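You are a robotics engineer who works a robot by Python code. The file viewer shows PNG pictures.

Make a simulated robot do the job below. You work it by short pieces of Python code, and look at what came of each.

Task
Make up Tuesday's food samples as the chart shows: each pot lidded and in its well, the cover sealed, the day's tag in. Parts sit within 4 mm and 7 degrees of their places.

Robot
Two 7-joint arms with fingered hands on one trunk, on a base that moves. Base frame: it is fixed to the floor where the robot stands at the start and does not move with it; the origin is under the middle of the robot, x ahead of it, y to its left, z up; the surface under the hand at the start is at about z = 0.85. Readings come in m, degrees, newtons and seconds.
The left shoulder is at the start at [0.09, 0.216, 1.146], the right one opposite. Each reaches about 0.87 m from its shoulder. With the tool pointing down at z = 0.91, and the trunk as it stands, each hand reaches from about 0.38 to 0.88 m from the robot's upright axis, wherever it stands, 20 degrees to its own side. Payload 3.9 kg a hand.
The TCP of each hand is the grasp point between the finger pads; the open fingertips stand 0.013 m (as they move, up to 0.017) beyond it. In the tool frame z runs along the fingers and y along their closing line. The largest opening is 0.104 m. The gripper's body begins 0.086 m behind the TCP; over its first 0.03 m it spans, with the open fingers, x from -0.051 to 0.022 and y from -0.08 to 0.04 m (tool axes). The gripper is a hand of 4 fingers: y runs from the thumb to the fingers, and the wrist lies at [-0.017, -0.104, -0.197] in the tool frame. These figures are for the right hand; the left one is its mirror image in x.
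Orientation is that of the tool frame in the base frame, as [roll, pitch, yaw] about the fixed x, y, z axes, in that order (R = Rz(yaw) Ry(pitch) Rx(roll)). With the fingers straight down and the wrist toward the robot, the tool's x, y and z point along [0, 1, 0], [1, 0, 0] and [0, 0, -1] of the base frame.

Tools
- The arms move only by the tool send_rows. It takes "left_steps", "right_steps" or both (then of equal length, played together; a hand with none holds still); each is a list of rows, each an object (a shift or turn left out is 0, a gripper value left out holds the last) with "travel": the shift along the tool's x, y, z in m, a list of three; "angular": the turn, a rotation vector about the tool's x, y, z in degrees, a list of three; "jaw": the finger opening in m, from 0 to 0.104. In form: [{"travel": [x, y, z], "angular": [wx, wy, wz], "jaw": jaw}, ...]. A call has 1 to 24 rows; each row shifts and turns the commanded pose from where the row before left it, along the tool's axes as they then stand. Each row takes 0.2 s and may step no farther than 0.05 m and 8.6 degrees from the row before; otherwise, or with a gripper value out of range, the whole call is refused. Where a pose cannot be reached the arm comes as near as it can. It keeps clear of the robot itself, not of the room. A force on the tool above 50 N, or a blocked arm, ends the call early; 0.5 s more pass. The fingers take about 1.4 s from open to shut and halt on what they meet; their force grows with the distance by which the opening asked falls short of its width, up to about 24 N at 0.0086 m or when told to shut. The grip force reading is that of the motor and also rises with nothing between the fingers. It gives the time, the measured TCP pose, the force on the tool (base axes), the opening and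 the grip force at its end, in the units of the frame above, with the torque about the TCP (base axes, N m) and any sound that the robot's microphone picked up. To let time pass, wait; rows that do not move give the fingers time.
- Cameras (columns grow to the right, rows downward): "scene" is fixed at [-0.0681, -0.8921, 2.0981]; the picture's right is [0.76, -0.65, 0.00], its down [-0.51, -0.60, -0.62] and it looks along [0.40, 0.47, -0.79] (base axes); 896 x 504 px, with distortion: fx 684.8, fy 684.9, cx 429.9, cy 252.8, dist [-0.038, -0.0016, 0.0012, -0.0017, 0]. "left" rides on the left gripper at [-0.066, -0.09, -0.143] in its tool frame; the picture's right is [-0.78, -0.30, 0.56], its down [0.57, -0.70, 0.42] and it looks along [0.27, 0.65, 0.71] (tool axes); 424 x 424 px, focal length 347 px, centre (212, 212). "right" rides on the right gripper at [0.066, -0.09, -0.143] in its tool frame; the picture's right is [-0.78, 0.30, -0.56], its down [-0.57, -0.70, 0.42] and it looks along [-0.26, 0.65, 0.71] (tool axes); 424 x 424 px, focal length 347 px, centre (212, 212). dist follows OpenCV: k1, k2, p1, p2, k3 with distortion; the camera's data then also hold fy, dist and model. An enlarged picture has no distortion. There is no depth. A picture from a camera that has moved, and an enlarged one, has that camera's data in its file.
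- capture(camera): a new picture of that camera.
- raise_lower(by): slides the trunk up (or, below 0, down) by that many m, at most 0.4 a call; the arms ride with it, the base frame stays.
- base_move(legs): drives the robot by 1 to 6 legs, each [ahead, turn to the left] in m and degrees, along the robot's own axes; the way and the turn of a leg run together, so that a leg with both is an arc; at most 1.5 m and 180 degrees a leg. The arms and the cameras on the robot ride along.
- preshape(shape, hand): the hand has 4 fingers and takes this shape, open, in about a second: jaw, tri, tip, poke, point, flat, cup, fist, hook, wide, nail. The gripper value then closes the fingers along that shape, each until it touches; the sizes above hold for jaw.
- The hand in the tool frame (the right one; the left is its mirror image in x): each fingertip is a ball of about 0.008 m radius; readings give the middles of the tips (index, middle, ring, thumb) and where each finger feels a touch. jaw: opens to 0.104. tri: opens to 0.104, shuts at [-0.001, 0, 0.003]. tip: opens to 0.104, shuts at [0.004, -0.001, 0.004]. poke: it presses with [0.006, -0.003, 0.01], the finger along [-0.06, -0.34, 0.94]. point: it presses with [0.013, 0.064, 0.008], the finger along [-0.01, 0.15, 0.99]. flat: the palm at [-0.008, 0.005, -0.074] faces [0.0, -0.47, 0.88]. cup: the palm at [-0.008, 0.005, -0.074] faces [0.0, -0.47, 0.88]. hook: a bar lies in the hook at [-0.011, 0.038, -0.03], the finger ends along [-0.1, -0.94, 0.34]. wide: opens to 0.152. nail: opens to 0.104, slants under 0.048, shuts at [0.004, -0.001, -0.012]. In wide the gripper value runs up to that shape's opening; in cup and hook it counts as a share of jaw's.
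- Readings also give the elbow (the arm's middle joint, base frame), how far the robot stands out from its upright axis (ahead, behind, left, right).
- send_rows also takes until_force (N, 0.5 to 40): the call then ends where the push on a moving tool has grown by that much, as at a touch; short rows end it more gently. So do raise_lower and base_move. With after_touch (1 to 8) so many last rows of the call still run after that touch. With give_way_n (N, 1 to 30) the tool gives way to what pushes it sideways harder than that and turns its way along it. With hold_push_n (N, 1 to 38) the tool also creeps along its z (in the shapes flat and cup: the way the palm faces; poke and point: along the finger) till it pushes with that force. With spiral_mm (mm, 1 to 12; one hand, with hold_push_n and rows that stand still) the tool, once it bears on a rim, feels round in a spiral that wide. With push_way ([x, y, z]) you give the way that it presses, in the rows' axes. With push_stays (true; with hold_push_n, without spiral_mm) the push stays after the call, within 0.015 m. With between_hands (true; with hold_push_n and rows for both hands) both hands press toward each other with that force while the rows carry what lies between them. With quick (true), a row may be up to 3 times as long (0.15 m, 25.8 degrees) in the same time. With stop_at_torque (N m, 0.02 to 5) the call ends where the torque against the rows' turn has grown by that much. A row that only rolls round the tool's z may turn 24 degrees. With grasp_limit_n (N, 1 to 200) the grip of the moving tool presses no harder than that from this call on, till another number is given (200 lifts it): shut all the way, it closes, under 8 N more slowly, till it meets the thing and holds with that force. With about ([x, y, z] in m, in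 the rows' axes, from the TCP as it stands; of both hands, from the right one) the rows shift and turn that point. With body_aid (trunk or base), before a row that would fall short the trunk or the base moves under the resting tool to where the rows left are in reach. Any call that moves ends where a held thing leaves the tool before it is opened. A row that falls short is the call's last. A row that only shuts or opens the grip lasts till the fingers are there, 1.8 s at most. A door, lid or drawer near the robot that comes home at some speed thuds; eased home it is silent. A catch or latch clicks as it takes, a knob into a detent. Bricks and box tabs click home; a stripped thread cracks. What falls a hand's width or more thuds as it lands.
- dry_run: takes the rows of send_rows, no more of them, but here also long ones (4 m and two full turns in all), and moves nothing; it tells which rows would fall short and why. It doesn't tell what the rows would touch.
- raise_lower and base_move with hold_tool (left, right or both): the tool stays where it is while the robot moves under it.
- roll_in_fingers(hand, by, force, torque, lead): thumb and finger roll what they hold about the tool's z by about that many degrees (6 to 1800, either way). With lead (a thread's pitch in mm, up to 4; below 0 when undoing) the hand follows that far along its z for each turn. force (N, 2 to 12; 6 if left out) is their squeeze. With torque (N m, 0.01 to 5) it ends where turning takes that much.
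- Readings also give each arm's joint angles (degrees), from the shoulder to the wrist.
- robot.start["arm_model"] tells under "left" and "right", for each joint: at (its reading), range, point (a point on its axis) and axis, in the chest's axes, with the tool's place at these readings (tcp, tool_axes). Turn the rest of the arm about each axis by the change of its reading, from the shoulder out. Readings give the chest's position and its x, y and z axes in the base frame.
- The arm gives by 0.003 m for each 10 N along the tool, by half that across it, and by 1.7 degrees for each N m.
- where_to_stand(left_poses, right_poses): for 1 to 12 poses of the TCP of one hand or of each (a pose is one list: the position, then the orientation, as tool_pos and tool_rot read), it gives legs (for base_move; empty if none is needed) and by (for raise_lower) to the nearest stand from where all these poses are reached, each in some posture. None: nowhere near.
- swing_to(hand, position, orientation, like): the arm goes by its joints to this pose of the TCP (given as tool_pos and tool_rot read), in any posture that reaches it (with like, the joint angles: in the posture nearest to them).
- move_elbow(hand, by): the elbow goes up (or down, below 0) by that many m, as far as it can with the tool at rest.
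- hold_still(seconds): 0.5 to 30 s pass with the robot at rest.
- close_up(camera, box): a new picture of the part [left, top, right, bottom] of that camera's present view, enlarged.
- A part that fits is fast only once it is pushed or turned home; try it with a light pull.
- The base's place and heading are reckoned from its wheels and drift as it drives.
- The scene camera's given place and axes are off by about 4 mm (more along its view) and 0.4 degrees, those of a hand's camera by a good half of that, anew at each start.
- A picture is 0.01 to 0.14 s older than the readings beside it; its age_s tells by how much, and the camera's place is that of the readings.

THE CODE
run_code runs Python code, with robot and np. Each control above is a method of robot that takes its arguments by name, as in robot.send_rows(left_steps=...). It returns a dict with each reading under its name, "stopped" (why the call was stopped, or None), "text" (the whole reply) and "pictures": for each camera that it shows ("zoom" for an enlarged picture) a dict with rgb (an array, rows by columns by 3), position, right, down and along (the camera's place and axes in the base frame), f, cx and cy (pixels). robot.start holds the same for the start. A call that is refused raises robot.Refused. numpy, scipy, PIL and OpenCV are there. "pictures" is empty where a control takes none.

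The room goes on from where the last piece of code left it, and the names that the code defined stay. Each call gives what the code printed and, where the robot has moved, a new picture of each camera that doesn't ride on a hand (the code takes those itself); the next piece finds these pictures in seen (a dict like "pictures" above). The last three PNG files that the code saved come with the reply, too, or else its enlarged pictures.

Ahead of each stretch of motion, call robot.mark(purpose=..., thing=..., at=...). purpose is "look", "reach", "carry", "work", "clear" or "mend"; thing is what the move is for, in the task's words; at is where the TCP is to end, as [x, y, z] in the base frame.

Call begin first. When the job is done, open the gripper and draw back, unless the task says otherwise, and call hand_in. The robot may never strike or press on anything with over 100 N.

Request:
begin()

```text
The code runs in /workdir/runs/start0.
t: 0.0
left_tool_pos: [0.605, 0.0279, 1.1827]
left_tool_rot: [-179.9, 0.0, 90.0]
left_force: [-0.3, 0.3, -0.2]
left_ft_torque: [0.0, 0.03, 0.05]
left_width: 0.1036
left_grip_force: 0.0
left_shape: jaw
left_fingertips: [[-0.0113, 0.0591, 0.0028], [0.0111, 0.0601, 0.0038], [0.0352, 0.0589, 0.0005], [-0.0003, -0.0599, 0.0007]]
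left_joint angles: [102.1, 48.7, -58.1, 76.1, -105.0, 92.3, -132.3]
left_elbow: [0.3413, 0.3213, 1.2506]
right_tool_pos: [0.4509, -0.3663, 1.078]
right_tool_rot: [180.0, 0.0, 90.0]
right_force: [0.6, -0.3, -0.3]
right_ft_torque: [0.01, 0.03, 0.01]
right_width: 0.1038
right_grip_force: 0.1
right_shape: jaw
right_fingertips: [[0.012, 0.0593, 0.0018], [-0.0103, 0.06, 0.0032], [-0.0359, 0.0588, 0.0001], [-0.0003, -0.06, 0.0007]]
right_joint angles: [49.2, 138.5, -38.6, 137.5, 111.5, -44.9, 31.3]
right_elbow: [-0.0008, -0.4342, 1.3062]
trunk travel left (down, up): [-0.575, 0.365]
robot x, y, heading: [-0.0032, -0.0012, 0.3]
stands out: [0.683, 0.235, 0.393, 0.513]
chest position: [-0.0001, -0.0003, 1.1217]
chest axes: [[1.0, 0.0, -0.0002], [0.0, 1.0, 0.0001], [0.0002, -0.0001, 1.0]]
at 0 s; pictures: scene
```

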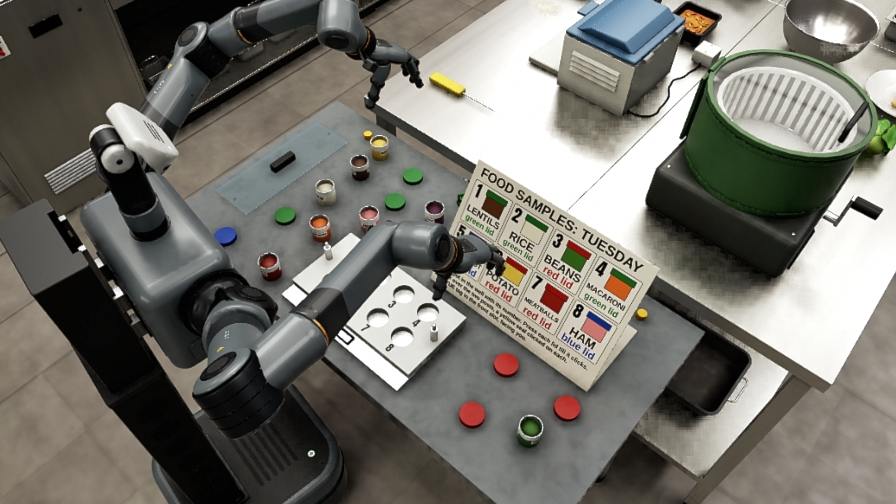

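```python
from PIL import Image
import json
print({k:(v if k not in('pictures',) else list(v.keys())) for k,v in robot.start.items() if k!='text'})
def save(p,name,scale=1):
    im=Image.fromarray(p['rgb'])
    if scale!=1: im=im.resize((int(im.width*scale),int(im.height*scale)),Image.LANCZOS)
    im.save(name)
r=robot.close_up(camera='scene',box=[420,150,680,400])
p=r['pictures']['zoom'];print({k:(v if k!='rgb' else v.shape) for k,v in p.items()})
save(p,'z1.png')
l=robot.capture(camera='left')['pictures']['left']; save(l,'l.png',2)
rr=robot.capture(camera='right')['pictures']['right']; save(rr,'r.png',2)
print({k:(v if k!='rgb' else v.shape) for k,v in l.items()})
```

```text
{'stopped': None, 't': 0.0, 'left_tool_pos': [0.605, 0.0279, 1.1827], 'left_tool_rot': [-179.9, 0.0, 90.0], 'left_force': [-0.3, 0.3, -0.2], 'left_ft_torque': [0.0, 0.03, 0.05], 'left_width': 0.1036, 'left_grip_force': 0.0, 'left_shape': 'jaw', 'left_fingertips': [[-0.0113, 0.0591, 0.0028], [0.0111, 0.0601, 0.0038], [0.0352, 0.0589, 0.0005], [-0.0003, -0.0599, 0.0007]], 'left_joint angles': [102.1, 48.7, -58.1, 76.1, -105.0, 92.3, -132.3], 'left_elbow': [0.3413, 0.3213, 1.2506], 'right_tool_pos': [0.4509, -0.3663, 1.078], 'right_tool_rot': [180.0, 0.0, 90.0], 'right_force': [0.6, -0.3, -0.3], 'right_ft_torque': [0.01, 0.03, 0.01], 'right_width': 0.1038, 'right_grip_force': 0.1, 'right_shape': 'jaw', 'right_fingertips': [[0.012, 0.0593, 0.0018], [-0.0103, 0.06, 0.0032], [-0.0359, 0.0588, 0.0001], [-0.0003, -0.06, 0.0007]], 'right_joint angles': [49.2, 138.5, -38.6, 137.5, 111.5, -44.9, 31.3], 'right_elbow': [-0.0008, -0.4342, 1.3062], 'trunk travel left (down, up)': [-0.575, 0.365], 'robot x, y, heading': [-0.0032, -0.0012, 0.3], 'stands out': [0.683, 0.235, 0.393, 0.513], 'chest position': [-0.0001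, -0.0003, 1.1217], 'chest axes': [[1.0, 0.0, -0.0002], [0.0, 1.0, 0.0001], [0.0002, -0.0001, 1.0]], 'pictures': ['scene', 'right', 'left'], 'arm_model': {'left': {'at': [102.13, 48.67, -58.09, 76.1, -105.01, 92.26, -132.29], 'range': [[-66.0, 170.0], [-23.0, 147.0], [-147.0, 147.0], [2.0, 144.0], [-164.0, 164.0], [-115.0, 115.0], [-172.0, 172.0]], 'point': [[0.0698, 0.1536, 0.0001], [0.0899, 0.2158, 0.0238], [0.1622, 0.2545, 0.0521], [0.3406, 0.3188, 0.1289], [0.4184, 0.2573, 0.1833], [0.501, 0.0446, 0.257], [0.5341, 0.0446, 0.2131]], 'axis': [[0.0, -0.9554, -0.2954], [-0.2102, -0.2888, 0.934], [-0.8337, -0.446, -0.3256], [0.4484, -0.2026, -0.8706], [-0.5132, 0.7391, -0.4363], [0.5907, 0.673, 0.4452], [-0.6019, 0.0001, 0.7986]], 'slides': [False, False, False, False, False, False, False], 'tcp': [0.6054, 0.0278, 0.0605], 'tool_axes': [[-0.0001, 1.0, -0.0001], [1.0, 0.0001, 0.0001], [0.0001, -0.0002, -1.0]]}, 'right': {'at': [49.21, 138.47, -38.6, 137.47, 111.53, -44.9, 31.34], 'range': [[-66.0, 170.0], [-23.0, 147.0], [-147.0, 147.0], [2.0, 144.0], [-164.0, 164.0], [-115.0, 115.0], [-172.0, 172.0]], 'point': [[0.0698, -0.1534, 0.0001], [0.0854, -0.2208, 0.0069], [0.0513, -0.283, 0.0569], [-0.0011, -0.435, 0.1834], [0.1101, -0.4146, 0.1801], [0.346, -0.3821, 0.1524], [0.3791, -0.3821, 0.1085]], 'axis': [[0.0, -0.9553, 0.2956], [-0.6532, -0.2238, -0.7234], [-0.3932, -0.7162, 0.5766], [-0.0983, 0.6563, 0.7481], [0.9078, 0.3672, -0.2029], [0.4155, -0.854, 0.3132], [0.6019, 0.0, -0.7986]], 'slides': [False, False, False, False, False, False, False], 'tcp': [0.4505, -0.3653, -0.0442], 'tool_axes': [[-0.0001, 1.0, -0.0001], [1.0, 0.0001, 0.0001], [0.0001, -0.0001, -1.0]]}}}
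{'position': array([-0.0681, -0.8921,  2.0981]), 'right': array([ 0.7641, -0.645 ,  0.    ]), 'down': array([-0.5084, -0.6023, -0.6155]), 'along': array([ 0.397 ,  0.4703, -0.7882]), 'f': 1374.6, 'cx': 204.6, 'cy': 208.1, 'age_s': 0.066, 'rgb': (506, 896, 3)}
{'position': array([ 0.5153, -0.0393,  1.3278]), 'right': array([-0.2954, -0.7767, -0.5564]), 'down': array([-0.7012,  0.5717, -0.4258]), 'along': array([ 0.6489,  0.2644, -0.7135]), 'f': 346.7, 'cx': 212.0, 'cy': 212.0, 'age_s': 0.081, 'rgb': (424, 424, 3)}
at 0 s; pictures: z1.png, l.png, r.png
```

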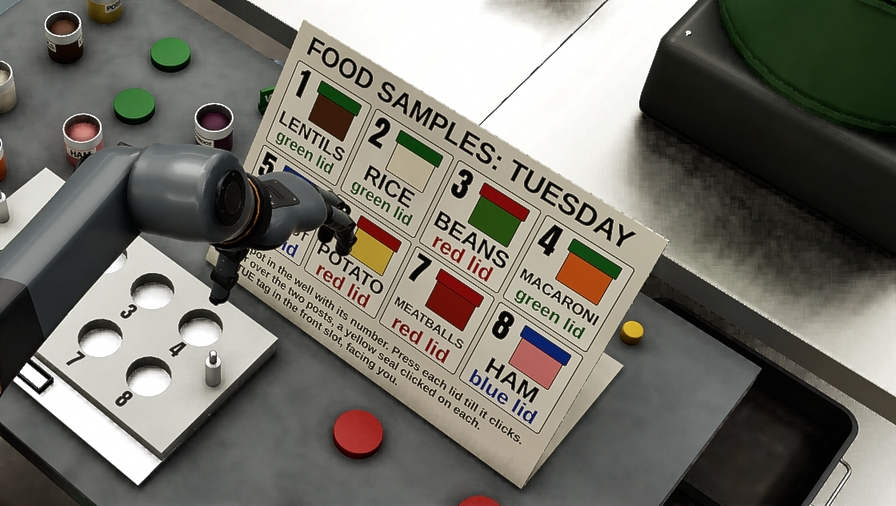

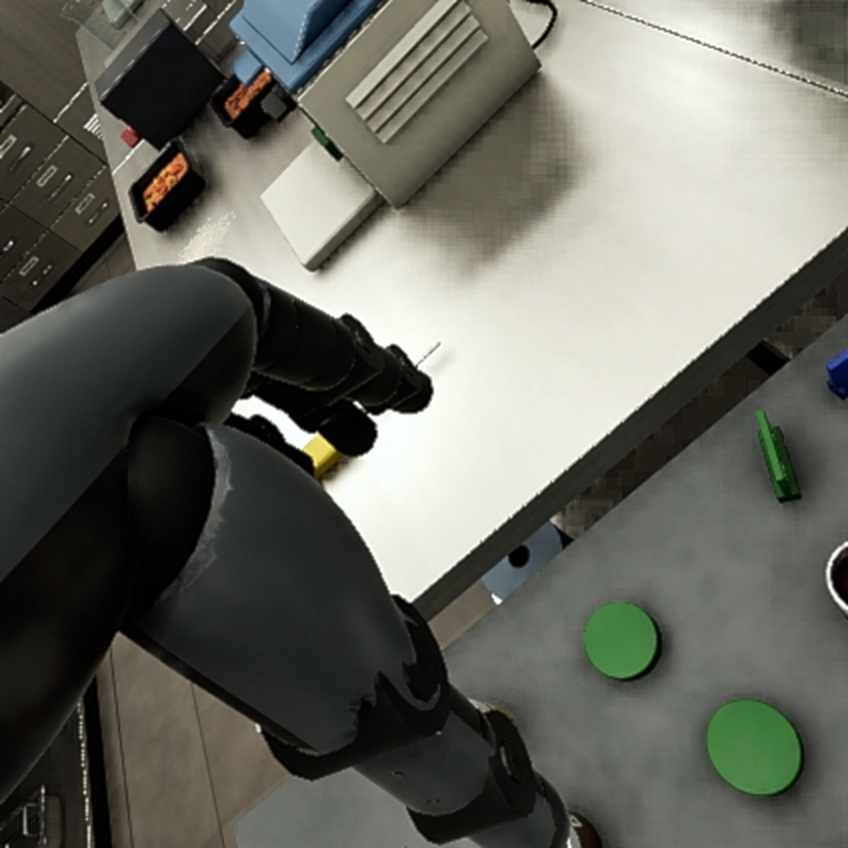

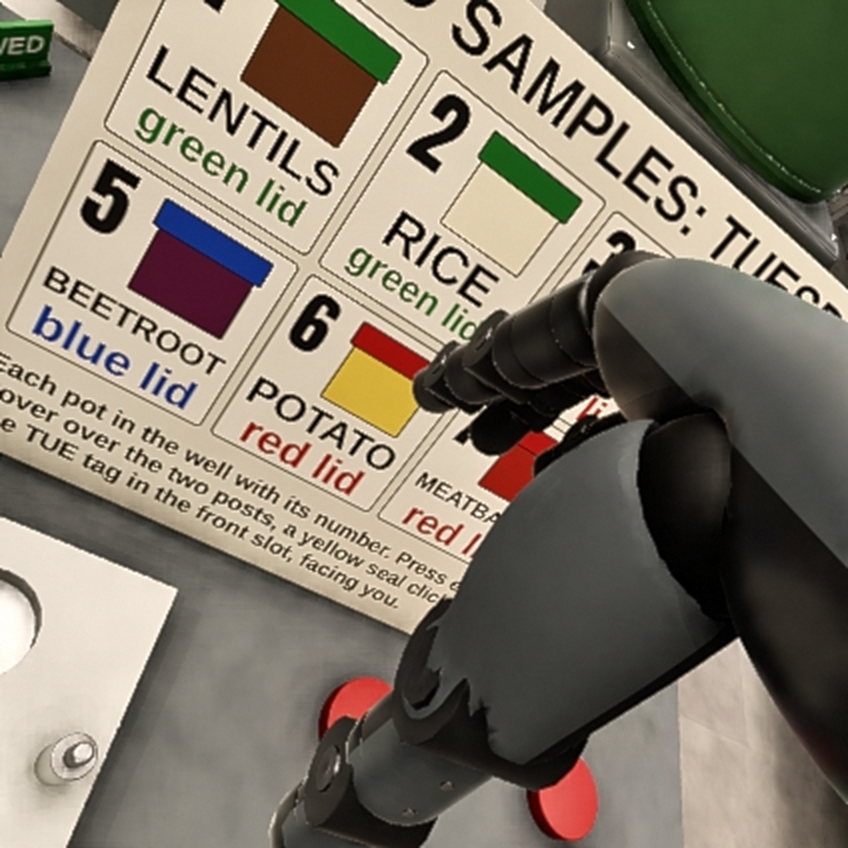

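```python
Z={}
def zoom(box,name,cam='scene'):
    p=robot.close_up(camera=cam,box=box)['pictures']['zoom']; Z[name]=p; save(p,name+'.png'); return p
zoom([320,110,480,240],'za')
zoom([190,120,370,290],'zb')
zoom([270,220,480,400],'zc')
```

```text
at 0 s; pictures: za.png, zb.png, zc.png
```

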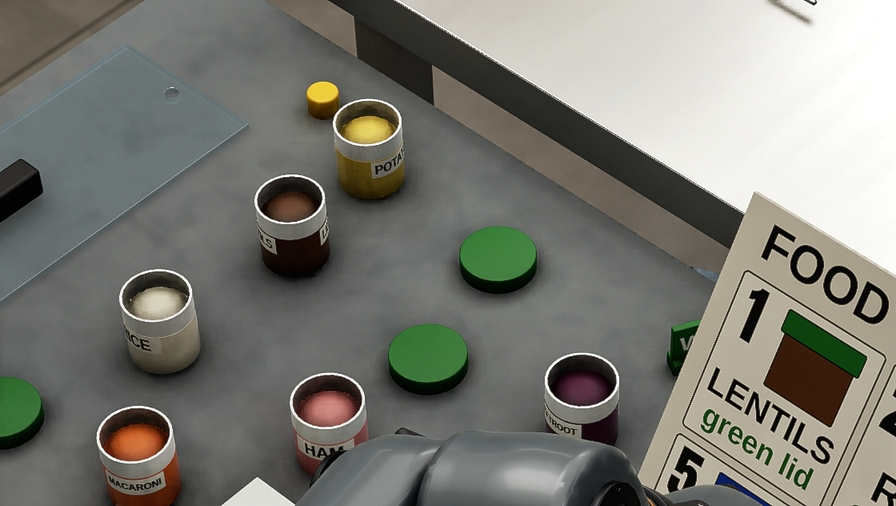

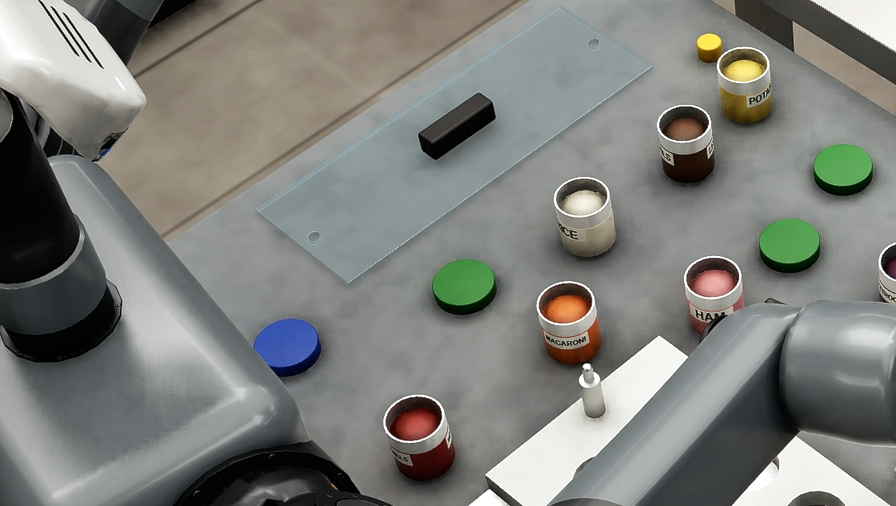

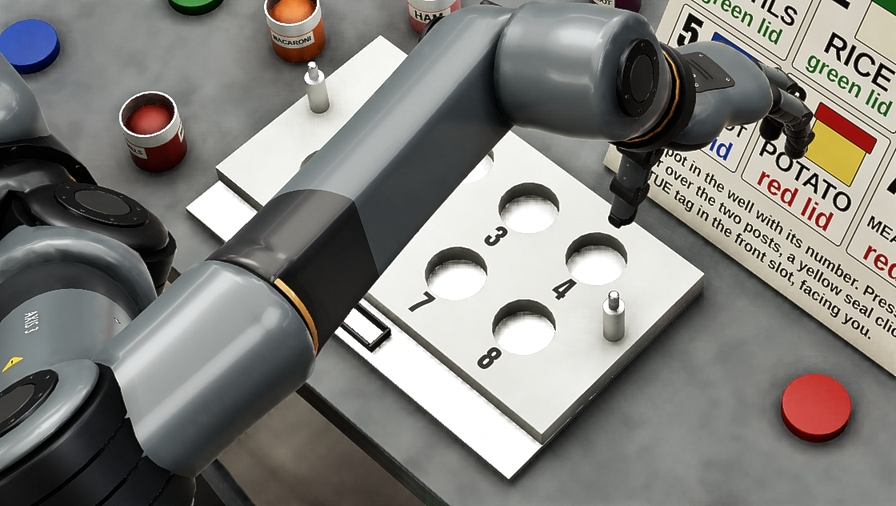

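```python
zoom([440,290,680,470],'zd')
zoom([400,170,490,230],'ze')
zoom([140,140,300,340],'zf')
```

```text
at 0 s; pictures: zd.png, ze.png, zf.png
```

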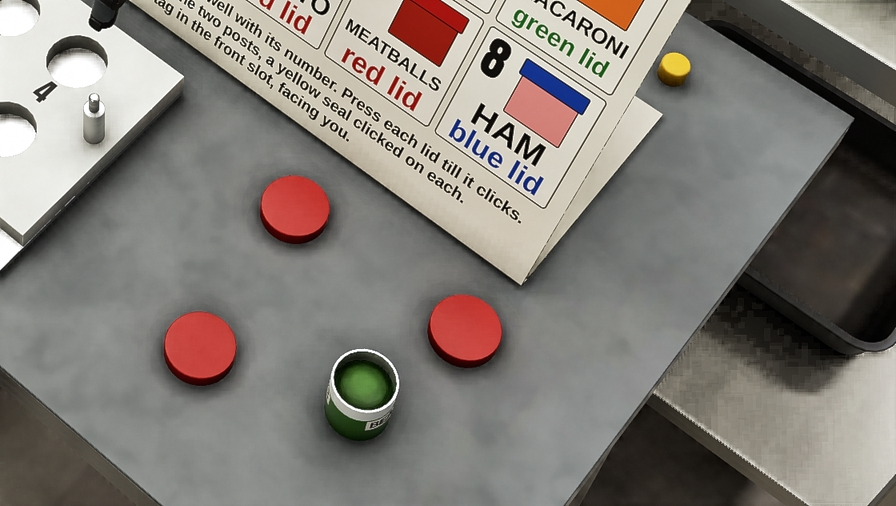

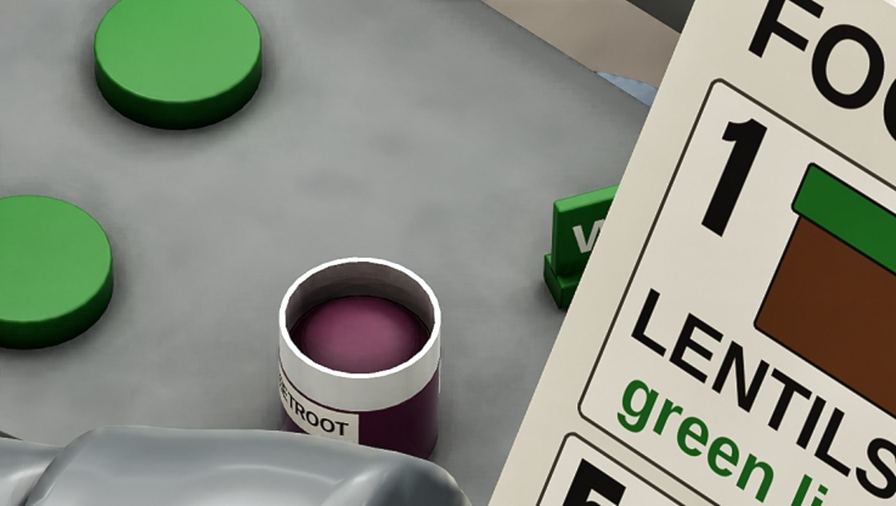

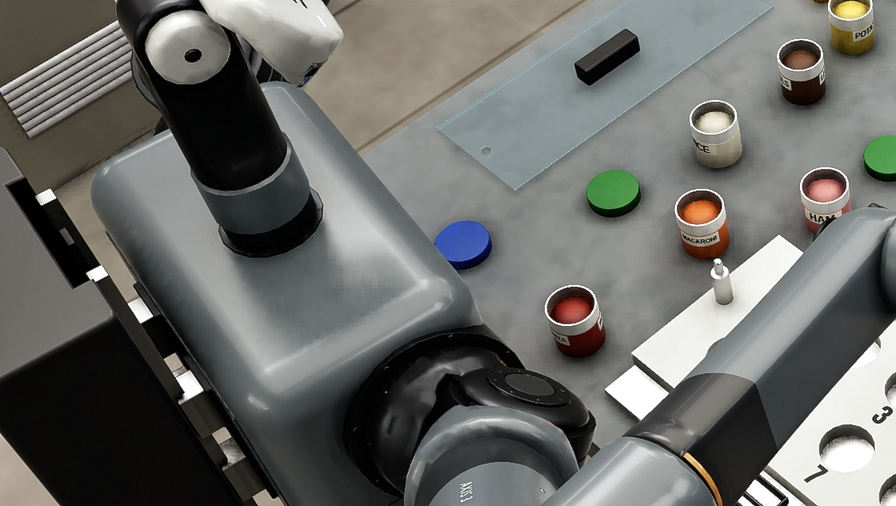

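```python
from scipy.spatial.transform import Rotation as Rot
import cv2
def ray(p,u,v):
    x=(u-p['cx'])/p['f']; y=(v-p['cy'])/p.get('fy',p['f'])
    if 'dist' in p and p['dist'] is not None:
        K=np.array([[p['f'],0,p['cx']],[0,p.get('fy',p['f']),p['cy']],[0,0,1]])
        x,y=cv2.undistortPoints(np.array([[[u,v]]],float),K,np.array(p['dist'],float))[0,0]
    d=np.array(p['along'])+x*np.array(p['right'])+y*np.array(p['down'])
    return np.array(p['position'],float),d/np.linalg.norm(d)
def onz(p,u,v,z):
    o,d=ray(p,u,v); return o+d*(z-o[2])/d[2]
def proj(p,P):
    q=np.asarray(P,float)-np.array(p['position'])
    z=q@np.array(p['along']); x=q@np.array(p['right'])/z; y=q@np.array(p['down'])/z
    if 'dist' in p and p['dist'] is not None:
        k1,k2,p1,p2,k3=p['dist']; r2=x*x+y*y; k=1+k1*r2+k2*r2*r2+k3*r2**3
        x,y=x*k+2*p1*x*y+p2*(r2+2*x*x), y*k+p1*(r2+2*y*y)+2*p2*x*y
    return np.stack([p['cx']+p['f']*x,p['cy']+p.get('fy',p['f'])*y],-1)
def tri(obs):
    A=np.zeros((3,3));b=np.zeros(3)
    for p,u,v in obs:
        o,d=ray(p,u,v); M=np.eye(3)-np.outer(d,d); A+=M;b+=M@o
    P=np.linalg.solve(A,b)
    return P,[np.linalg.norm(np.cross(P-ray(p,u,v)[0],ray(p,u,v)[1])) for p,u,v in obs]
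L0,R0=l,rr
S0=robot.start['pictures']['scene']
print({k:(v if k!='rgb' else v.shape) for k,v in S0.items()})
zoom([270,140,424,424],'lz0','left')
zoom([0,240,320,424],'rz0','right')
zoom([0,0,100,100],'rz1','right')
for k in ['lz0','rz0']: print(Z[k]['rgb'].shape)
```

```text
{'position': array([-0.0681, -0.8921,  2.0981]), 'right': array([ 0.7641, -0.645 ,  0.    ]), 'down': array([-0.5084, -0.6023, -0.6155]), 'along': array([ 0.397 ,  0.4703, -0.7882]), 'f': 684.8, 'cx': 429.9, 'cy': 252.8, 'fy': 684.9, 'dist': array([-0.038 , -0.0016,  0.0012, -0.0017,  0.    ]), 'model': 'radial', 'age_s': 0.066, 'rgb': (504, 896, 3)}
(424, 424, 3)
(424, 424, 3)
at 0 s; pictures: lz0.png, rz0.png, rz1.png
```

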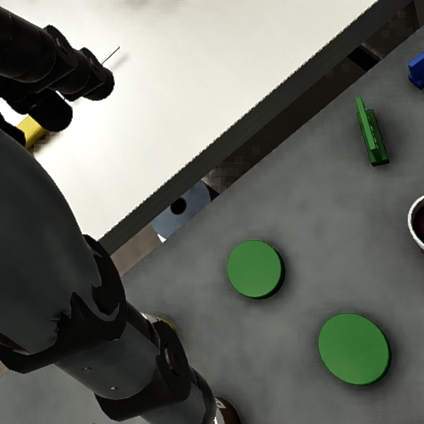

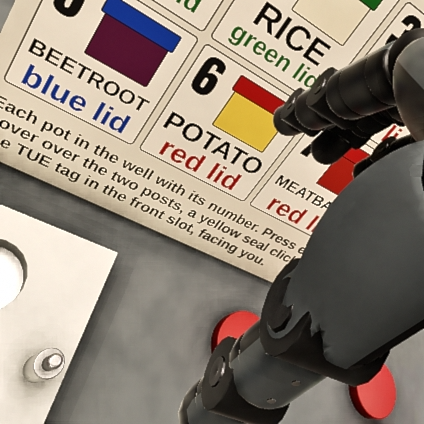

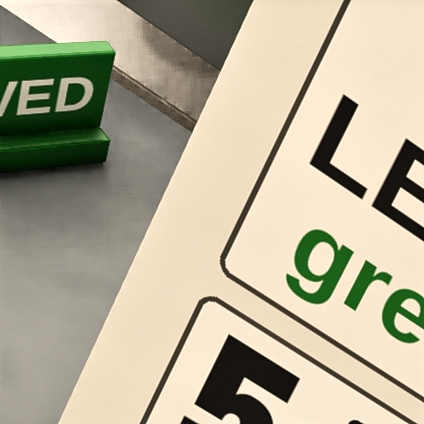

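```python
np.set_printoptions(precision=4,suppress=True)
za,zb,zc,zd=Z['za'],Z['zb'],Z['zc'],Z['zd']
print('green far',tri([(za,498,253),(Z['lz0'],254.5,268.5)]))
print('green near',tri([(za,428,353),(Z['lz0'],353.5,348.5)]))
print('tray corner',tri([(zc,704,275),(Z['rz0'],117,252)]))
print('post top',tri([(zc,614,294),(Z['rz0'],55,360)]))
print('red',tri([(zd,465,327),(Z['rz0'],373,392)]))
print('wed corner', tri([(Z['rz1'],113,45),(Z['lz0'],385,142)]))
for n,(p,u,v) in dict(blue=(zb,286,342),green3=(zb,464,281),g1=(za,498,253),g2=(za,428,353),r1=(zd,295,205),r2=(zd,200,344),r3=(zd,465,327),s1=(za,323,93),s2=(zd,675,64)).items():
    print(n,onz(p,u,v,0.86))
for n,(p,u,v) in dict(potato=(za,368,122),lentils=(za,290,199),rice=(za,156,295),mac=(za,136,434),ham=(za,328,400),beet=(za,582,381),meat=(zb,415,418),beans=(zd,364,380)).items():
    print(n,onz(p,u,v,0.895))
for n,(p,u,v) in dict(w3=(zc,528,207),w4=(zc,596,258),w7=(zc,456,273),w8=(zc,524,327),cFL=(zc,217,168),cBL=(zc,381,36),cBR=(zc,704,275),cFR=(zc,542,433)).items():
    print(n,onz(p,u,v,0.87))
print('blue tag',onz(Z['lz0'],418,70,0.86),'wed',onz(Z['lz0'],374,135,0.86))
```

```text
green far (array([0.6782, 0.062 , 0.8642]), [np.float64(0.0027874062231811564), np.float64(0.0027874062231813797)])
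green near (array([0.5893, 0.0228, 0.865 ]), [np.float64(0.0027664142245219), np.float64(0.0027664142245219497)])
tray corner (array([ 0.4946, -0.3425,  0.8687]), [np.float64(0.002067906203207585), np.float64(0.002067906203207623)])
post top (array([ 0.4069, -0.3382,  0.9275]), [np.float64(0.0030930775544358215), np.float64(0.0030930775544358523)])
red (array([ 0.5088, -0.6189,  0.8586]), [np.float64(0.004722922802773392), np.float64(0.004722922802773384)])
wed corner (array([ 0.7066, -0.0968,  0.9115]), [np.float64(0.016989577888814777), np.float64(0.016989577888814878)])
blue [0.2229 0.1974 0.86  ]
green3 [0.3655 0.1609 0.86  ]
g1 [0.6835 0.0645 0.86  ]
g2 [0.5944 0.0251 0.86  ]
r1 [ 0.4895 -0.4729  0.86  ]
r2 [ 0.3627 -0.5087  0.86  ]
r3 [ 0.5133 -0.6191  0.86  ]
s1 [0.6886 0.2599 0.86  ]
s2 [ 0.7991 -0.5738  0.86  ]
potato [0.673  0.1858 0.895 ]
lentils [0.5908 0.161  0.895 ]
rice [0.4765 0.1466 0.895 ]
mac [0.4022 0.0604 0.895 ]
ham [0.5059 0.0081 0.895 ]
beet [ 0.6327 -0.0789  0.895 ]
meat [0.2512 0.0396 0.895 ]
beans [ 0.417  -0.6094  0.895 ]
w3 [ 0.4337 -0.2087  0.87  ]
w4 [ 0.4437 -0.2787  0.87  ]
w7 [ 0.3542 -0.2207  0.87  ]
w8 [ 0.3639 -0.2908  0.87  ]
cFL [ 0.2699 -0.0217  0.87  ]
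cBL [0.4483 0.0043 0.87  ]
cBR [ 0.4963 -0.343   0.87  ]
cFR [ 0.3189 -0.3674  0.87  ]
blue tag [ 0.7558 -0.1511  0.86  ] wed [ 0.7255 -0.0874  0.86  ]
at 0 s; pictures: none, as the robot has not moved
```

```python
def ortho(p,z,x0,x1,y0,y1,res=0.001):
    xs=np.arange(x1,x0,-res); ys=np.arange(y1,y0,-res)
    X,Y=np.meshgrid(xs,ys,indexing='ij')
    P=np.stack([X,Y,np.full_like(X,z)],-1)
    uv=proj(p,P).astype(np.float32)
    return cv2.remap(p['rgb'],uv[...,0],uv[...,1],cv2.INTER_CUBIC)
def grid(im,x0,x1,y0,y1,res,step=0.1):
    im=im.copy()
    for x in np.arange(np.ceil(x0/step)*step,x1,step):
        r_=int(round((x1-x)/res)); cv2.line(im,(0,r_),(im.shape[1],r_),(255,255,0),1); cv2.putText(im,'%.2f'%x,(2,r_-2),0,0.4,(255,255,0))
    for y in np.arange(np.ceil(y0/step)*step,y1,step):
        c_=int(round((y1-y)/res)); cv2.line(im,(c_,0),(c_,im.shape[0]),(255,255,0),1); cv2.putText(im,'%.2f'%y,(c_+2,12),0,0.4,(255,255,0))
    return im
im=ortho(S0,0.85,0.1,0.95,-0.85,0.5); Image.fromarray(grid(im,0.1,0.95,-0.85,0.5,0.001)).save('o.png')
AM=robot.start['arm_model']
def fk(h,q,chest=np.array([0,0,1.1217]),full=False):
    m=AM[h]; R=np.eye(3); t=np.zeros(3); pts=[];axs=[]
    for i in range(7):
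        a=np.array(m['axis'][i]);a=a/np.linalg.norm(a); p=np.array(m['point'][i])
        pts.append(R@p+t+chest); axs.append(R@a)
        Ri=Rot.from_rotvec(a*np.radians(q[i]-m['at'][i])).as_matrix()
        t=R@(p-Ri@p)+t; R=R@Ri
    P=R@np.array(m['tcp'])+t+chest; Rt=R@np.array(m['tool_axes']).T
    return (P,Rt,np.array(pts),np.array(axs)) if full else (P,Rt)
print(fk('left',AM['left']['at']),fk('right',AM['right']['at']))
z1=p
print('chart corners',onz(z1,523,487,0.85),onz(z1,206,256,0.85),onz(z1,622,366,0.85))
for zt in (1.05,1.08,1.1): print(zt,onz(z1,669,240,zt),onz(z1,304,20,zt))
print('cover',[onz(zb,u,v,0.853) for u,v in [(258,210),(559,6),(652,67),(350,281),(314,237),(594,43)]])
```

```text
(array([0.6054, 0.0278, 1.1822]), array([[-0.0001,  1.    ,  0.0001],
       [ 1.    ,  0.0001, -0.0002],
       [-0.0001,  0.0001, -1.    ]])) (array([ 0.4505, -0.3653,  1.0775]), array([[-0.0001,  1.    ,  0.0001],
       [ 1.    ,  0.0001, -0.0001],
       [-0.0001,  0.0001, -1.    ]]))
chart corners [ 0.2879 -0.3833  0.85  ] [ 0.2228 -0.0727  0.85  ] [ 0.4055 -0.3541  0.85  ]
1.05 [ 0.4142 -0.3887  1.05  ] [ 0.3394 -0.0796  1.05  ]
1.08 [ 0.4004 -0.4031  1.08  ] [ 0.3277 -0.1029  1.08  ]
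1.1 [ 0.3912 -0.4127  1.1   ] [ 0.32   -0.1184  1.1   ]
cover [array([0.2789, 0.3455, 0.853 ]), array([0.617 , 0.3946, 0.853 ]), array([0.6343, 0.2737, 0.853 ]), array([0.2969, 0.2268, 0.853 ]), array([0.2992, 0.2883, 0.853 ]), array([0.6129, 0.3329, 0.853 ])]
at 0 s; pictures: o.png
```

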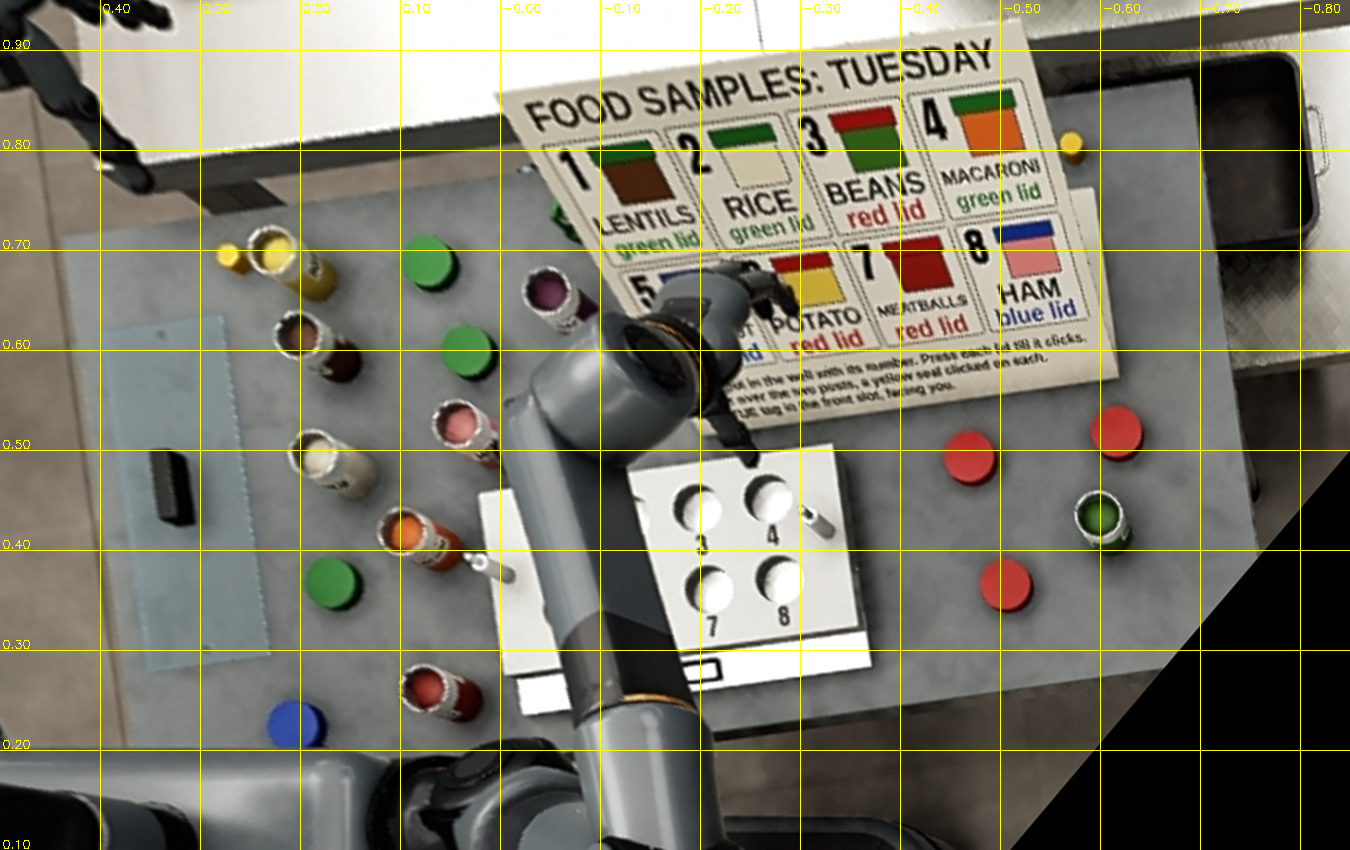

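```python
z1=zoom([420,150,680,400],'z1')
print('chart corners',onz(z1,523,487,0.85),onz(z1,206,256,0.85),onz(z1,622,366,0.85))
for zt in (1.05,1.08,1.1): print(zt,onz(z1,669,240,zt),onz(z1,304,20,zt))
zoom([354,160,424,230],'lz1','left')
zoom([364,250,424,320],'lz2','left')
zoom([0,350,74,424],'rz2','right')
for n in ['lz1','lz2','rz2']: save(Z[n],n+'.png',2)
```

```text
chart corners [ 0.5755 -0.6205  0.85  ] [ 0.5178 -0.2005  0.85  ] [ 0.7611 -0.5938  0.85  ]
1.05 [ 0.7722 -0.5807  1.05  ] [ 0.7088 -0.1386  1.05  ]
1.08 [ 0.7481 -0.5896  1.08  ] [ 0.6866 -0.1602  1.08  ]
1.1 [ 0.7321 -0.5956  1.1   ] [ 0.6717 -0.1746  1.1   ]
at 0 s; pictures: lz1.png, lz2.png, rz2.png
```

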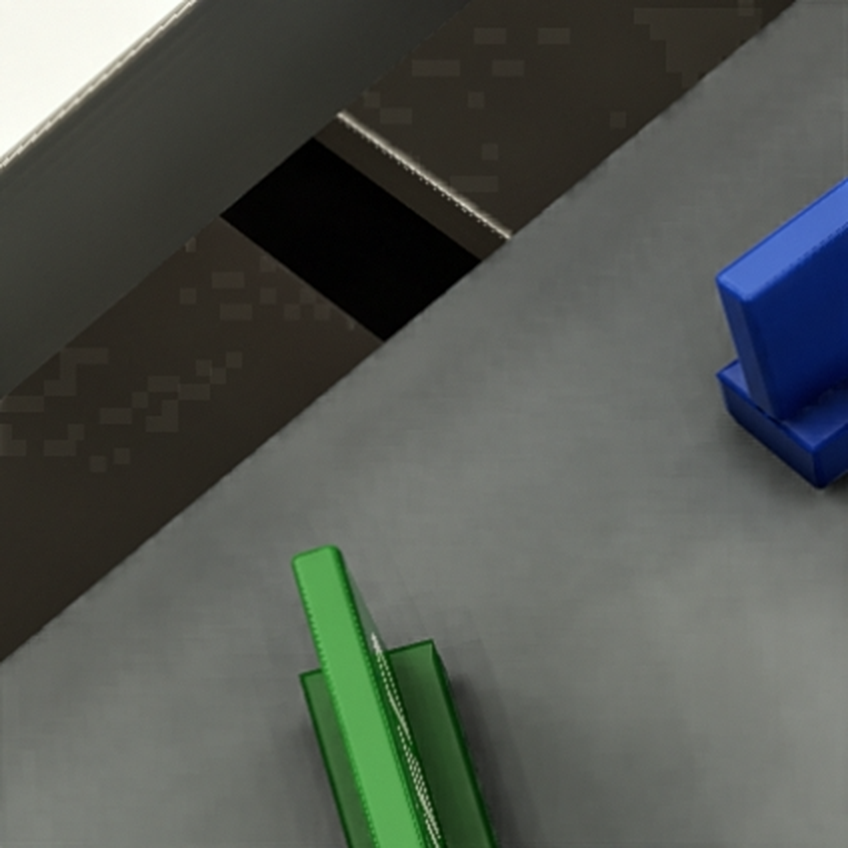

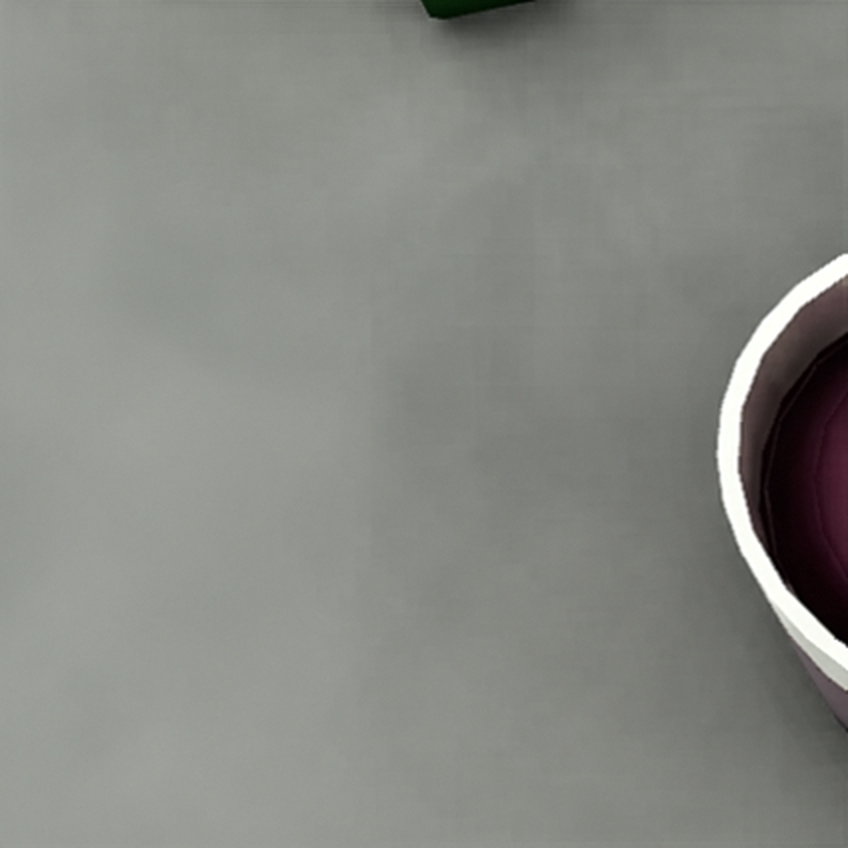

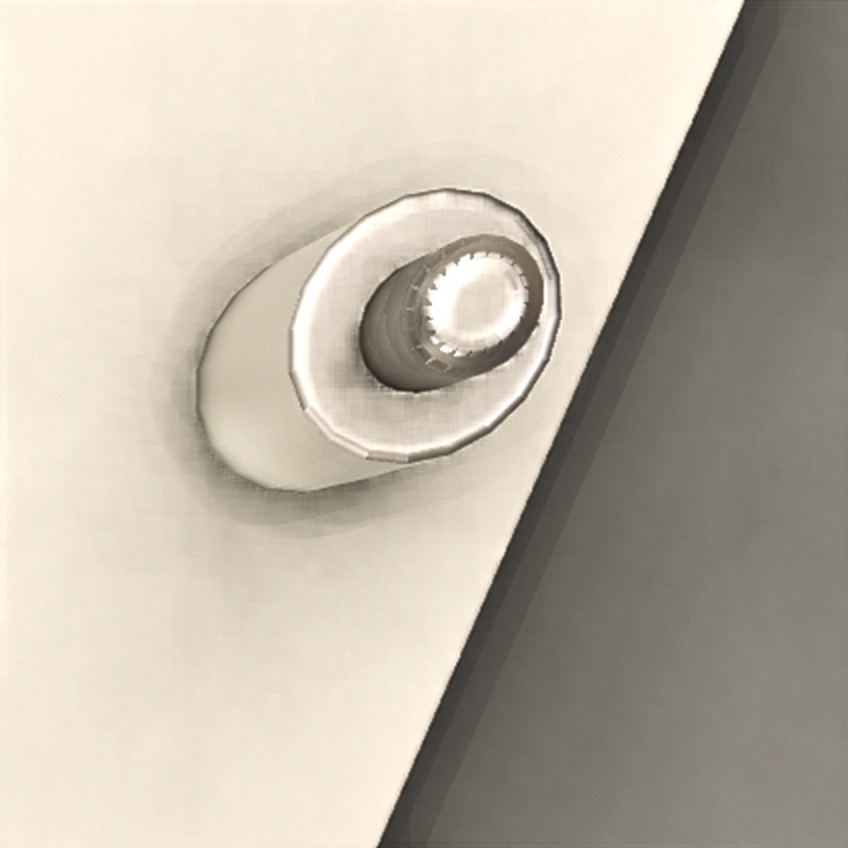

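```python
from scipy.optimize import least_squares
def Rdown(psi,pitch=0,roll=0):
    # psi: heading of tool y in base; pitch>0 leans the fingers toward +y(tool)
    R=Rot.from_euler('xyz',[180,0,90+psi],degrees=True).as_matrix()
    return R@Rot.from_euler('xy',[-pitch,roll],degrees=True).as_matrix()
def ik(h,P,R,q0,chest=np.array([0,0,1.1217]),iters=60,center=0.3):
    lo,hi=np.array(AM[h]['range']).T; q=np.array(q0,float)
    for it in range(iters):
        p,Rt,pts,axs=fk(h,q,chest,True)
        e=np.r_[P-p,0.3*Rot.from_matrix(R@Rt.T).as_rotvec()]
        J=np.vstack([np.cross(axs,p-pts).T,0.3*axs.T])
        Jp=J.T@np.linalg.inv(J@J.T+1e-4*np.eye(6))
        dq=np.degrees(Jp@e)
        g=1/(np.maximum(q-lo,1))**2-1/(np.maximum(hi-q,1))**2
        g=g/ (np.abs(g).max()+1e-3)*8*center*(it<iters-10)
        dq+=(np.eye(7)-np.linalg.pinv(J)@J)@g
        m=np.abs(dq).max()
        if m>15: dq*=15/m
        q=np.clip(q+dq,lo,hi)
    p,Rt=fk(h,q,chest)
    err=np.linalg.norm(P-p)+0.3*np.linalg.norm(Rot.from_matrix(R@Rt.T).as_rotvec())
    return q,err,np.minimum(q-lo,hi-q).min()
import time
t0=time.time()
targets={'left':dict(meat=(0.251,0.04,0.885),blue=(0.223,0.197,0.862),w5=(0.335,-0.08,0.89),w8=(0.364,-0.29,0.89),w4=(0.444,-0.279,0.89),potato=(0.673,0.186,0.885),beet=(0.633,-0.079,0.885),tag=(0.76,-0.17,0.88),slot=(0.275,-0.195,0.885))}
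for dz in (0,0.12,0.24):
    print('dz',dz)
    for n,P in targets['left'].items():
        s=''
        for psi in (20,-10,-40,-70,-100):
            q,e,m=ik('left',np.array(P),Rdown(psi),AM['left']['at'],np.array([0,0,1.1217+dz]),40)
            s+=' %4d:%s'%(psi,('%3.0f'%m if e<0.002 else ' --'))
        print('%7s'%n,s)
print(time.time()-t0)
```

```text
dz 0
   meat    20:  1  -10: --  -40: --  -70: -- -100: --
   blue    20: --  -10: --  -40: --  -70: -- -100: --
     w5    20: 19  -10: 18  -40: 14  -70: 17 -100: --
     w8    20:  8  -10: 19  -40: 28  -70: 19 -100: --
     w4    20: 11  -10: 23  -40: 32  -70:  0 -100: --
 potato    20: 44  -10: 20  -40: --  -70: -- -100: --
   beet    20: 38  -10: 48  -40:  6  -70: -- -100: --
    tag    20: --  -10: --  -40: --  -70: -- -100: --
   slot    20: 18  -10: 29  -40: 30  -70: 30 -100: --
dz 0.12
   meat    20:  8  -10: --  -40: --  -70:  2 -100: --
   blue    20: --  -10: --  -40: --  -70: -- -100: --
     w5    20: 21  -10: 25  -40: 18  -70: 24 -100: --
     w8    20: --  -10: 11  -40: 21  -70: 21 -100: --
     w4    20:  2  -10: 15  -40: 24  -70: -- -100: --
 potato    20: 36  -10: 23  -40: --  -70: -- -100: --
   beet    20: 36  -10: 39  -40:  4  -70: -- -100: --
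    tag    20: --  -10: --  -40: --  -70: -- -100: --
   slot    20: 11  -10: 20  -40: 24  -70: 30 -100: --
dz 0.24
   meat    20: 13  -10:  1  -40: --  -70: 12 -100: --
   blue    20: --  -10: --  -40:  2  -70: 10 -100: --
     w5    20: 27  -10: 11  -40:  2  -70: 23 -100: --
     w8    20: --  -10:  3  -40: 13  -70: 17 -100: --
     w4    20: --  -10:  4  -40: 15  -70: -- -100: --
 potato    20: 30  -10: 20  -40: --  -70: -- -100: --
   beet    20: 21  -10: 33  -40: --  -70: -- -100: --
    tag    20: --  -10: --  -40: --  -70: -- -100: --
   slot    20:  7  -10: 14  -40: 10  -70: 17 -100: --
7.704177141189575
at 0 s; pictures: none, as the robot has not moved
```

```python
def rodB(a,th):
    K=np.array([[0,-a[2],a[1]],[a[2],0,-a[0]],[-a[1],a[0],0]])
    return np.eye(3)+np.sin(th)[:,None,None]*K+(1-np.cos(th))[:,None,None]*(K@K)
def fkB(h,Q,chest):
    m=AM[h];n=len(Q);R=np.tile(np.eye(3),(n,1,1));t=np.zeros((n,3));pts=[];axs=[]
    for i in range(7):
        a=np.array(m['axis'][i]);a=a/np.linalg.norm(a);p=np.array(m['point'][i])
        pts.append(R@p+t+chest);axs.append(R@a)
        Ri=rodB(a,np.radians(Q[:,i]-m['at'][i]))
        t=np.einsum('nij,nj->ni',R,p-Ri@p)+t;R=R@Ri
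    return R@np.array(m['tcp'])+t+chest,R@np.array(m['tool_axes']).T,np.stack(pts,1),np.stack(axs,1)
def ikB(h,P,R,chest,n=48,iters=50,Q=None,seed=0):
    lo,hi=np.array(AM[h]['range']).T
    if Q is None: Q=lo+(hi-lo)*(0.1+0.8*np.random.RandomState(seed).rand(n,7))
    Q=np.array(Q,float)
    for it in range(iters):
        p,Rt,pts,axs=fkB(h,Q,chest)
        e=np.c_[P-p,0.3*Rot.from_matrix(R@Rt.transpose(0,2,1)).as_rotvec()]
        J=np.concatenate([np.cross(axs,p[:,None]-pts),0.3*axs],2).transpose(0,2,1)
        Jp=J.transpose(0,2,1)@np.linalg.inv(J@J.transpose(0,2,1)+1e-5*np.eye(6))
        dq=np.degrees(np.einsum('nij,nj->ni',Jp,e))
        if it<iters-8:
            g=1/np.maximum(Q-lo,1)**2-1/np.maximum(hi-Q,1)**2; g=g/(np.abs(g).max(1,keepdims=True)+1e-4)*8
            dq+=np.einsum('nij,nj->ni',np.eye(7)-Jp@J,g)
        mx=np.abs(dq).max(1,keepdims=True); dq*=np.minimum(1,20/mx)
        Q=np.clip(Q+dq,lo,hi)
    p,Rt,pts,axs=fkB(h,Q,chest)
    err=np.linalg.norm(P-p,axis=1)+0.3*np.linalg.norm(Rot.from_matrix(R@Rt.transpose(0,2,1)).as_rotvec(),axis=1)
    return Q,err,np.minimum(Q-lo,hi-Q).min(1),pts
def best(h,P,R,dz=0,minelbow=1.0,**k):
    Q,e,m,pts=ikB(h,np.array(P),R,np.array([0,0,1.1217+dz]),**k)
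    ok=(e<0.002)&(pts[:,3,2]>minelbow)
    if not ok.any(): return None
    i=np.argmax(np.where(ok,m,-1)); return Q[i],m[i],pts[i,3]
t0=time.time()
for dz in (0,0.15):
    print('dz',dz)
    for n,P in targets['left'].items():
        s=''
        for psi in (50,20,-10,-40,-70,-100,-130):
            b=best('left',P,Rdown(psi),dz,n=32,iters=40)
            s+=' %4d:%s'%(psi,('%3.0f%s'%(b[1],'+' if b[0][5]>0 else '-') if b else ' -- '))
        print('%7s'%n,s)
print(time.time()-t0)
```

```text
dz 0
   meat    50: 12+   20:  2+  -10: --   -40: --   -70: --  -100:  5+ -130: 13+
   blue    50: --    20: --   -10: --   -40: --   -70: --  -100:  4+ -130:  8+
     w5    50: 32+   20: 30+  -10: 20+  -40: 15+  -70: 19+ -100: 26+ -130: 39+
     w8    50: --    20: 10-  -10: 21-  -40: 30-  -70: 36- -100: 33- -130: 27-
     w4    50: --    20: 13-  -10: 25-  -40: 33-  -70: 36- -100: 34- -130: 21-
 potato    50: 39+   20: 51+  -10: 45-  -40: 52-  -70: 54+ -100: 27- -130: -- 
   beet    50: 29+   20: 43+  -10: 53+  -40: 54-  -70: 56- -100: 43- -130: -- 
    tag    50: --    20: --   -10: --   -40: --   -70: --  -100: --  -130: -- 
   slot    50: 14+   20: 20+  -10: 29+  -40: 30+  -70: 30+ -100: 30+ -130: 46+
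dz 0.15
   meat    50: 27+   20: 17+  -10:  8-  -40:  2-  -70:  9+ -100: 18+ -130: 26+
   blue    50:  9+   20:  4+  -10:  7-  -40: 10-  -70: 14+ -100: 19+ -130: 21+
     w5    50: 23+   20: 30+  -10: 30+  -40: 17+  -70: 29+ -100: 36+ -130: 52+
     w8    50: --    20: --   -10: 11-  -40: 21-  -70: 27- -100: 25- -130: 16-
     w4    50: --    20: --   -10: 14-  -40: 24-  -70: 28- -100: 23- -130:  3-
 potato    50: 47+   20: 48-  -10: 59-  -40: 64-  -70: 54- -100: --  -130: -- 
   beet    50: 18-   20: 34-  -10: 42+  -40: 50-  -70: 45- -100: 21- -130: -- 
    tag    50: --    20: --   -10: --   -40: --   -70: --  -100: --  -130: -- 
   slot    50:  4+   20: 12-  -10: 18+  -40: 31-  -70: 30- -100: 32- -130: 38-
13.57241678237915
at 0 s; pictures: none, as the robot has not moved
```

```python
def bestm(h,P,R,dz=0,sign=-1,n=32,iters=40,chest=None):
    Q,e,m,pts=ikB(h,np.array(P),R,np.array([0,0,1.1217+dz]) if chest is None else chest,n=n,iters=iters)
    ok=(e<0.002)&(pts[:,3,2]>1.0)&(Q[:,5]*sign>0)&(Q[:,4]*sign<0)
    if not ok.any(): return None
    i=np.argmax(np.where(ok,m,-1)); return Q[i],m[i],pts[i,3]
T=dict(meat=(0.251,0.04,0.885),blue=(0.223,0.197,0.862),g3=(0.365,0.161,0.862),mac=(0.402,0.06,0.885),rice=(0.477,0.147,0.885),g1=(0.68,0.064,0.862),w1=(0.414,-0.07,0.89),w5=(0.335,-0.08,0.89),w7=(0.354,-0.22,0.89),w8=(0.364,-0.29,0.89),w3=(0.434,-0.209,0.89),cover=(0.456,0.31,0.87),slot=(0.275,-0.195,0.885),beans=(0.417,-0.609,0.885),r3=(0.513,-0.619,0.862),r2=(0.363,-0.509,0.862))
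for dz in (0,0.1):
  for h,sg in (('left',1),('right',-1)):
    print('dz',dz,h)
    for n,P in T.items():
        if h=='left' and P[1]<-0.4: continue
        if h=='right' and n in('g1','cover'): continue
        s=''
        for psi in (40,8,-20,-50,-82,-110):
            b=bestm(h,P,Rdown(psi*sg),dz,n=24,iters=36)
            s+=' %4d:%s'%(psi*sg,('%3.0f'%(b[1]) if b else ' --'))
        print('%7s'%n,s)
```

```text
dz 0 left
   meat    40: --    8: --  -20: --  -50: --  -82: -- -110: --
   blue    40: --    8: --  -20: --  -50: --  -82: -- -110: --
     g3    40: --    8: --  -20: --  -50: --  -82:  5 -110:  7
    mac    40:  1    8: --  -20: --  -50:  2  -82:  4 -110: 15
   rice    40:  6    8:  4  -20:  3  -50:  9  -82: 20 -110: 31
     g1    40: 25    8: 41  -20: 53  -50: 60  -82: 46 -110: --
     w1    40: --    8: 13  -20: 10  -50: 10  -82: 15 -110: 26
     w5    40:  3    8:  6  -20: --  -50: --  -82: -- -110: 12
     w7    40: 16    8: 27  -20: 27  -50: 25  -82: 28 -110: 37
     w8    40:  3    8: 15  -20: 24  -50: 31  -82: 34 -110: 31
     w3    40: 20    8: 32  -20: 35  -50: 35  -82: 40 -110: 43
  cover    40:  3    8:  4  -20:  8  -50: 16  -82: 28 -110: 32
   slot    40:  1    8: 21  -20: 16  -50: --  -82: 14 -110: 21
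dz 0 right
   meat   -40: --   -8: --   20: --   50: --   82: --  110: --
   blue   -40:  0   -8: 12   20: 15   50: --   82: --  110: 16
     g3   -40:  9   -8: 25   20: 20   50: 18   82: 21  110: 30
    mac   -40:  0   -8: 10   20: --   50: --   82: 13  110: 23
   rice   -40: 26   -8: 28   20: 31   50: 32   82: 38  110: 51
     w1   -40:  2   -8: --   20: --   50:  3   82:  6  110: 17
     w5   -40: --   -8: --   20: --   50: --   82: --  110: --
     w7   -40: --   -8: --   20: --   50: --   82: --  110:  9
     w8   -40: --   -8: --   20: --   50: --   82:  8  110: 17
     w3   -40: --   -8: --   20: --   50:  6   82: 14  110: 24
   slot   -40: --   -8: --   20: --   50: --   82: --  110: --
  beans   -40:  9   -8: --   20: 40   50: 31   82: 17  110:  3
     r3   -40: 47   -8: 54   20: 48   50: 30   82: --  110: --
     r2   -40:  6   -8: --   20: --   50: 33   82: 26  110: 22
dz 0.1 left
   meat    40: --    8: --  -20: --  -50: --  -82: -- -110: --
   blue    40: --    8: --  -20: --  -50: --  -82: -- -110: --
     g3    40:  4    8: --  -20: --  -50:  0  -82:  5 -110: 16
    mac    40:  1    8:  9  -20: --  -50:  6  -82: 11 -110: 21
   rice    40:  6    8: 13  -20: 13  -50: 17  -82: 27 -110: 37
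     g1    40: 29    8: 47  -20: 61  -50: 60  -82: 49 -110: --
     w1    40: 14    8: 15  -20: --  -50: 17  -82: 24 -110: 32
     w5    40: --    8:  2  -20: --  -50: --  -82: -- -110: 19
     w7    40: --    8: 20  -20: 30  -50: 34  -82: 36 -110: 40
     w8    40: --    8:  7  -20: 18  -50: 26  -82: 30 -110: 27
     w3    40: 14    8: 24  -20: 35  -50: 40  -82: 43 -110: 39
  cover    40: 15    8: 13  -20: 15  -50: 23  -82: 34 -110: 40
   slot    40:  3    8: 17  -20: 16  -50: --  -82: 24 -110: 29
dz 0.1 right
   meat   -40: --   -8: --   20: --   50: --   82: --  110: --
   blue   -40: --   -8: 10   20: --   50: --   82: 22  110: 25
     g3   -40: --   -8: 23   20: 25   50: 28   82: 31  110: 38
    mac   -40: 12   -8: 12   20: 18   50: 15   82: 21  110: 29
   rice   -40: 24   -8: 30   20: 39   50: 40   82: 45  110: 46
     w1   -40:  1   -8: --   20: --   50:  6   82: 13  110: 23
     w5   -40: --   -8: --   20: --   50: --   82: --  110:  6
     w7   -40: --   -8: --   20: --   50: --   82:  4  110: 13
     w8   -40: --   -8: --   20: --   50:  4   82: 14  110: 21
     w3   -40: --   -8:  5   20:  4   50:  7   82: 20  110: 28
   slot   -40: --   -8: --   20: --   50: --   82: --  110: --
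  beans   -40: 36   -8: 42   20: 48   50: 37   82: 21  110:  9
     r3   -40: 55   -8: 61   20: 55   50: 32   82: --  110: --
     r2   -40: 17   -8: 20   20: 28   50: 37   82: 34  110: 27
at 0 s; pictures: none, as the robot has not moved
```

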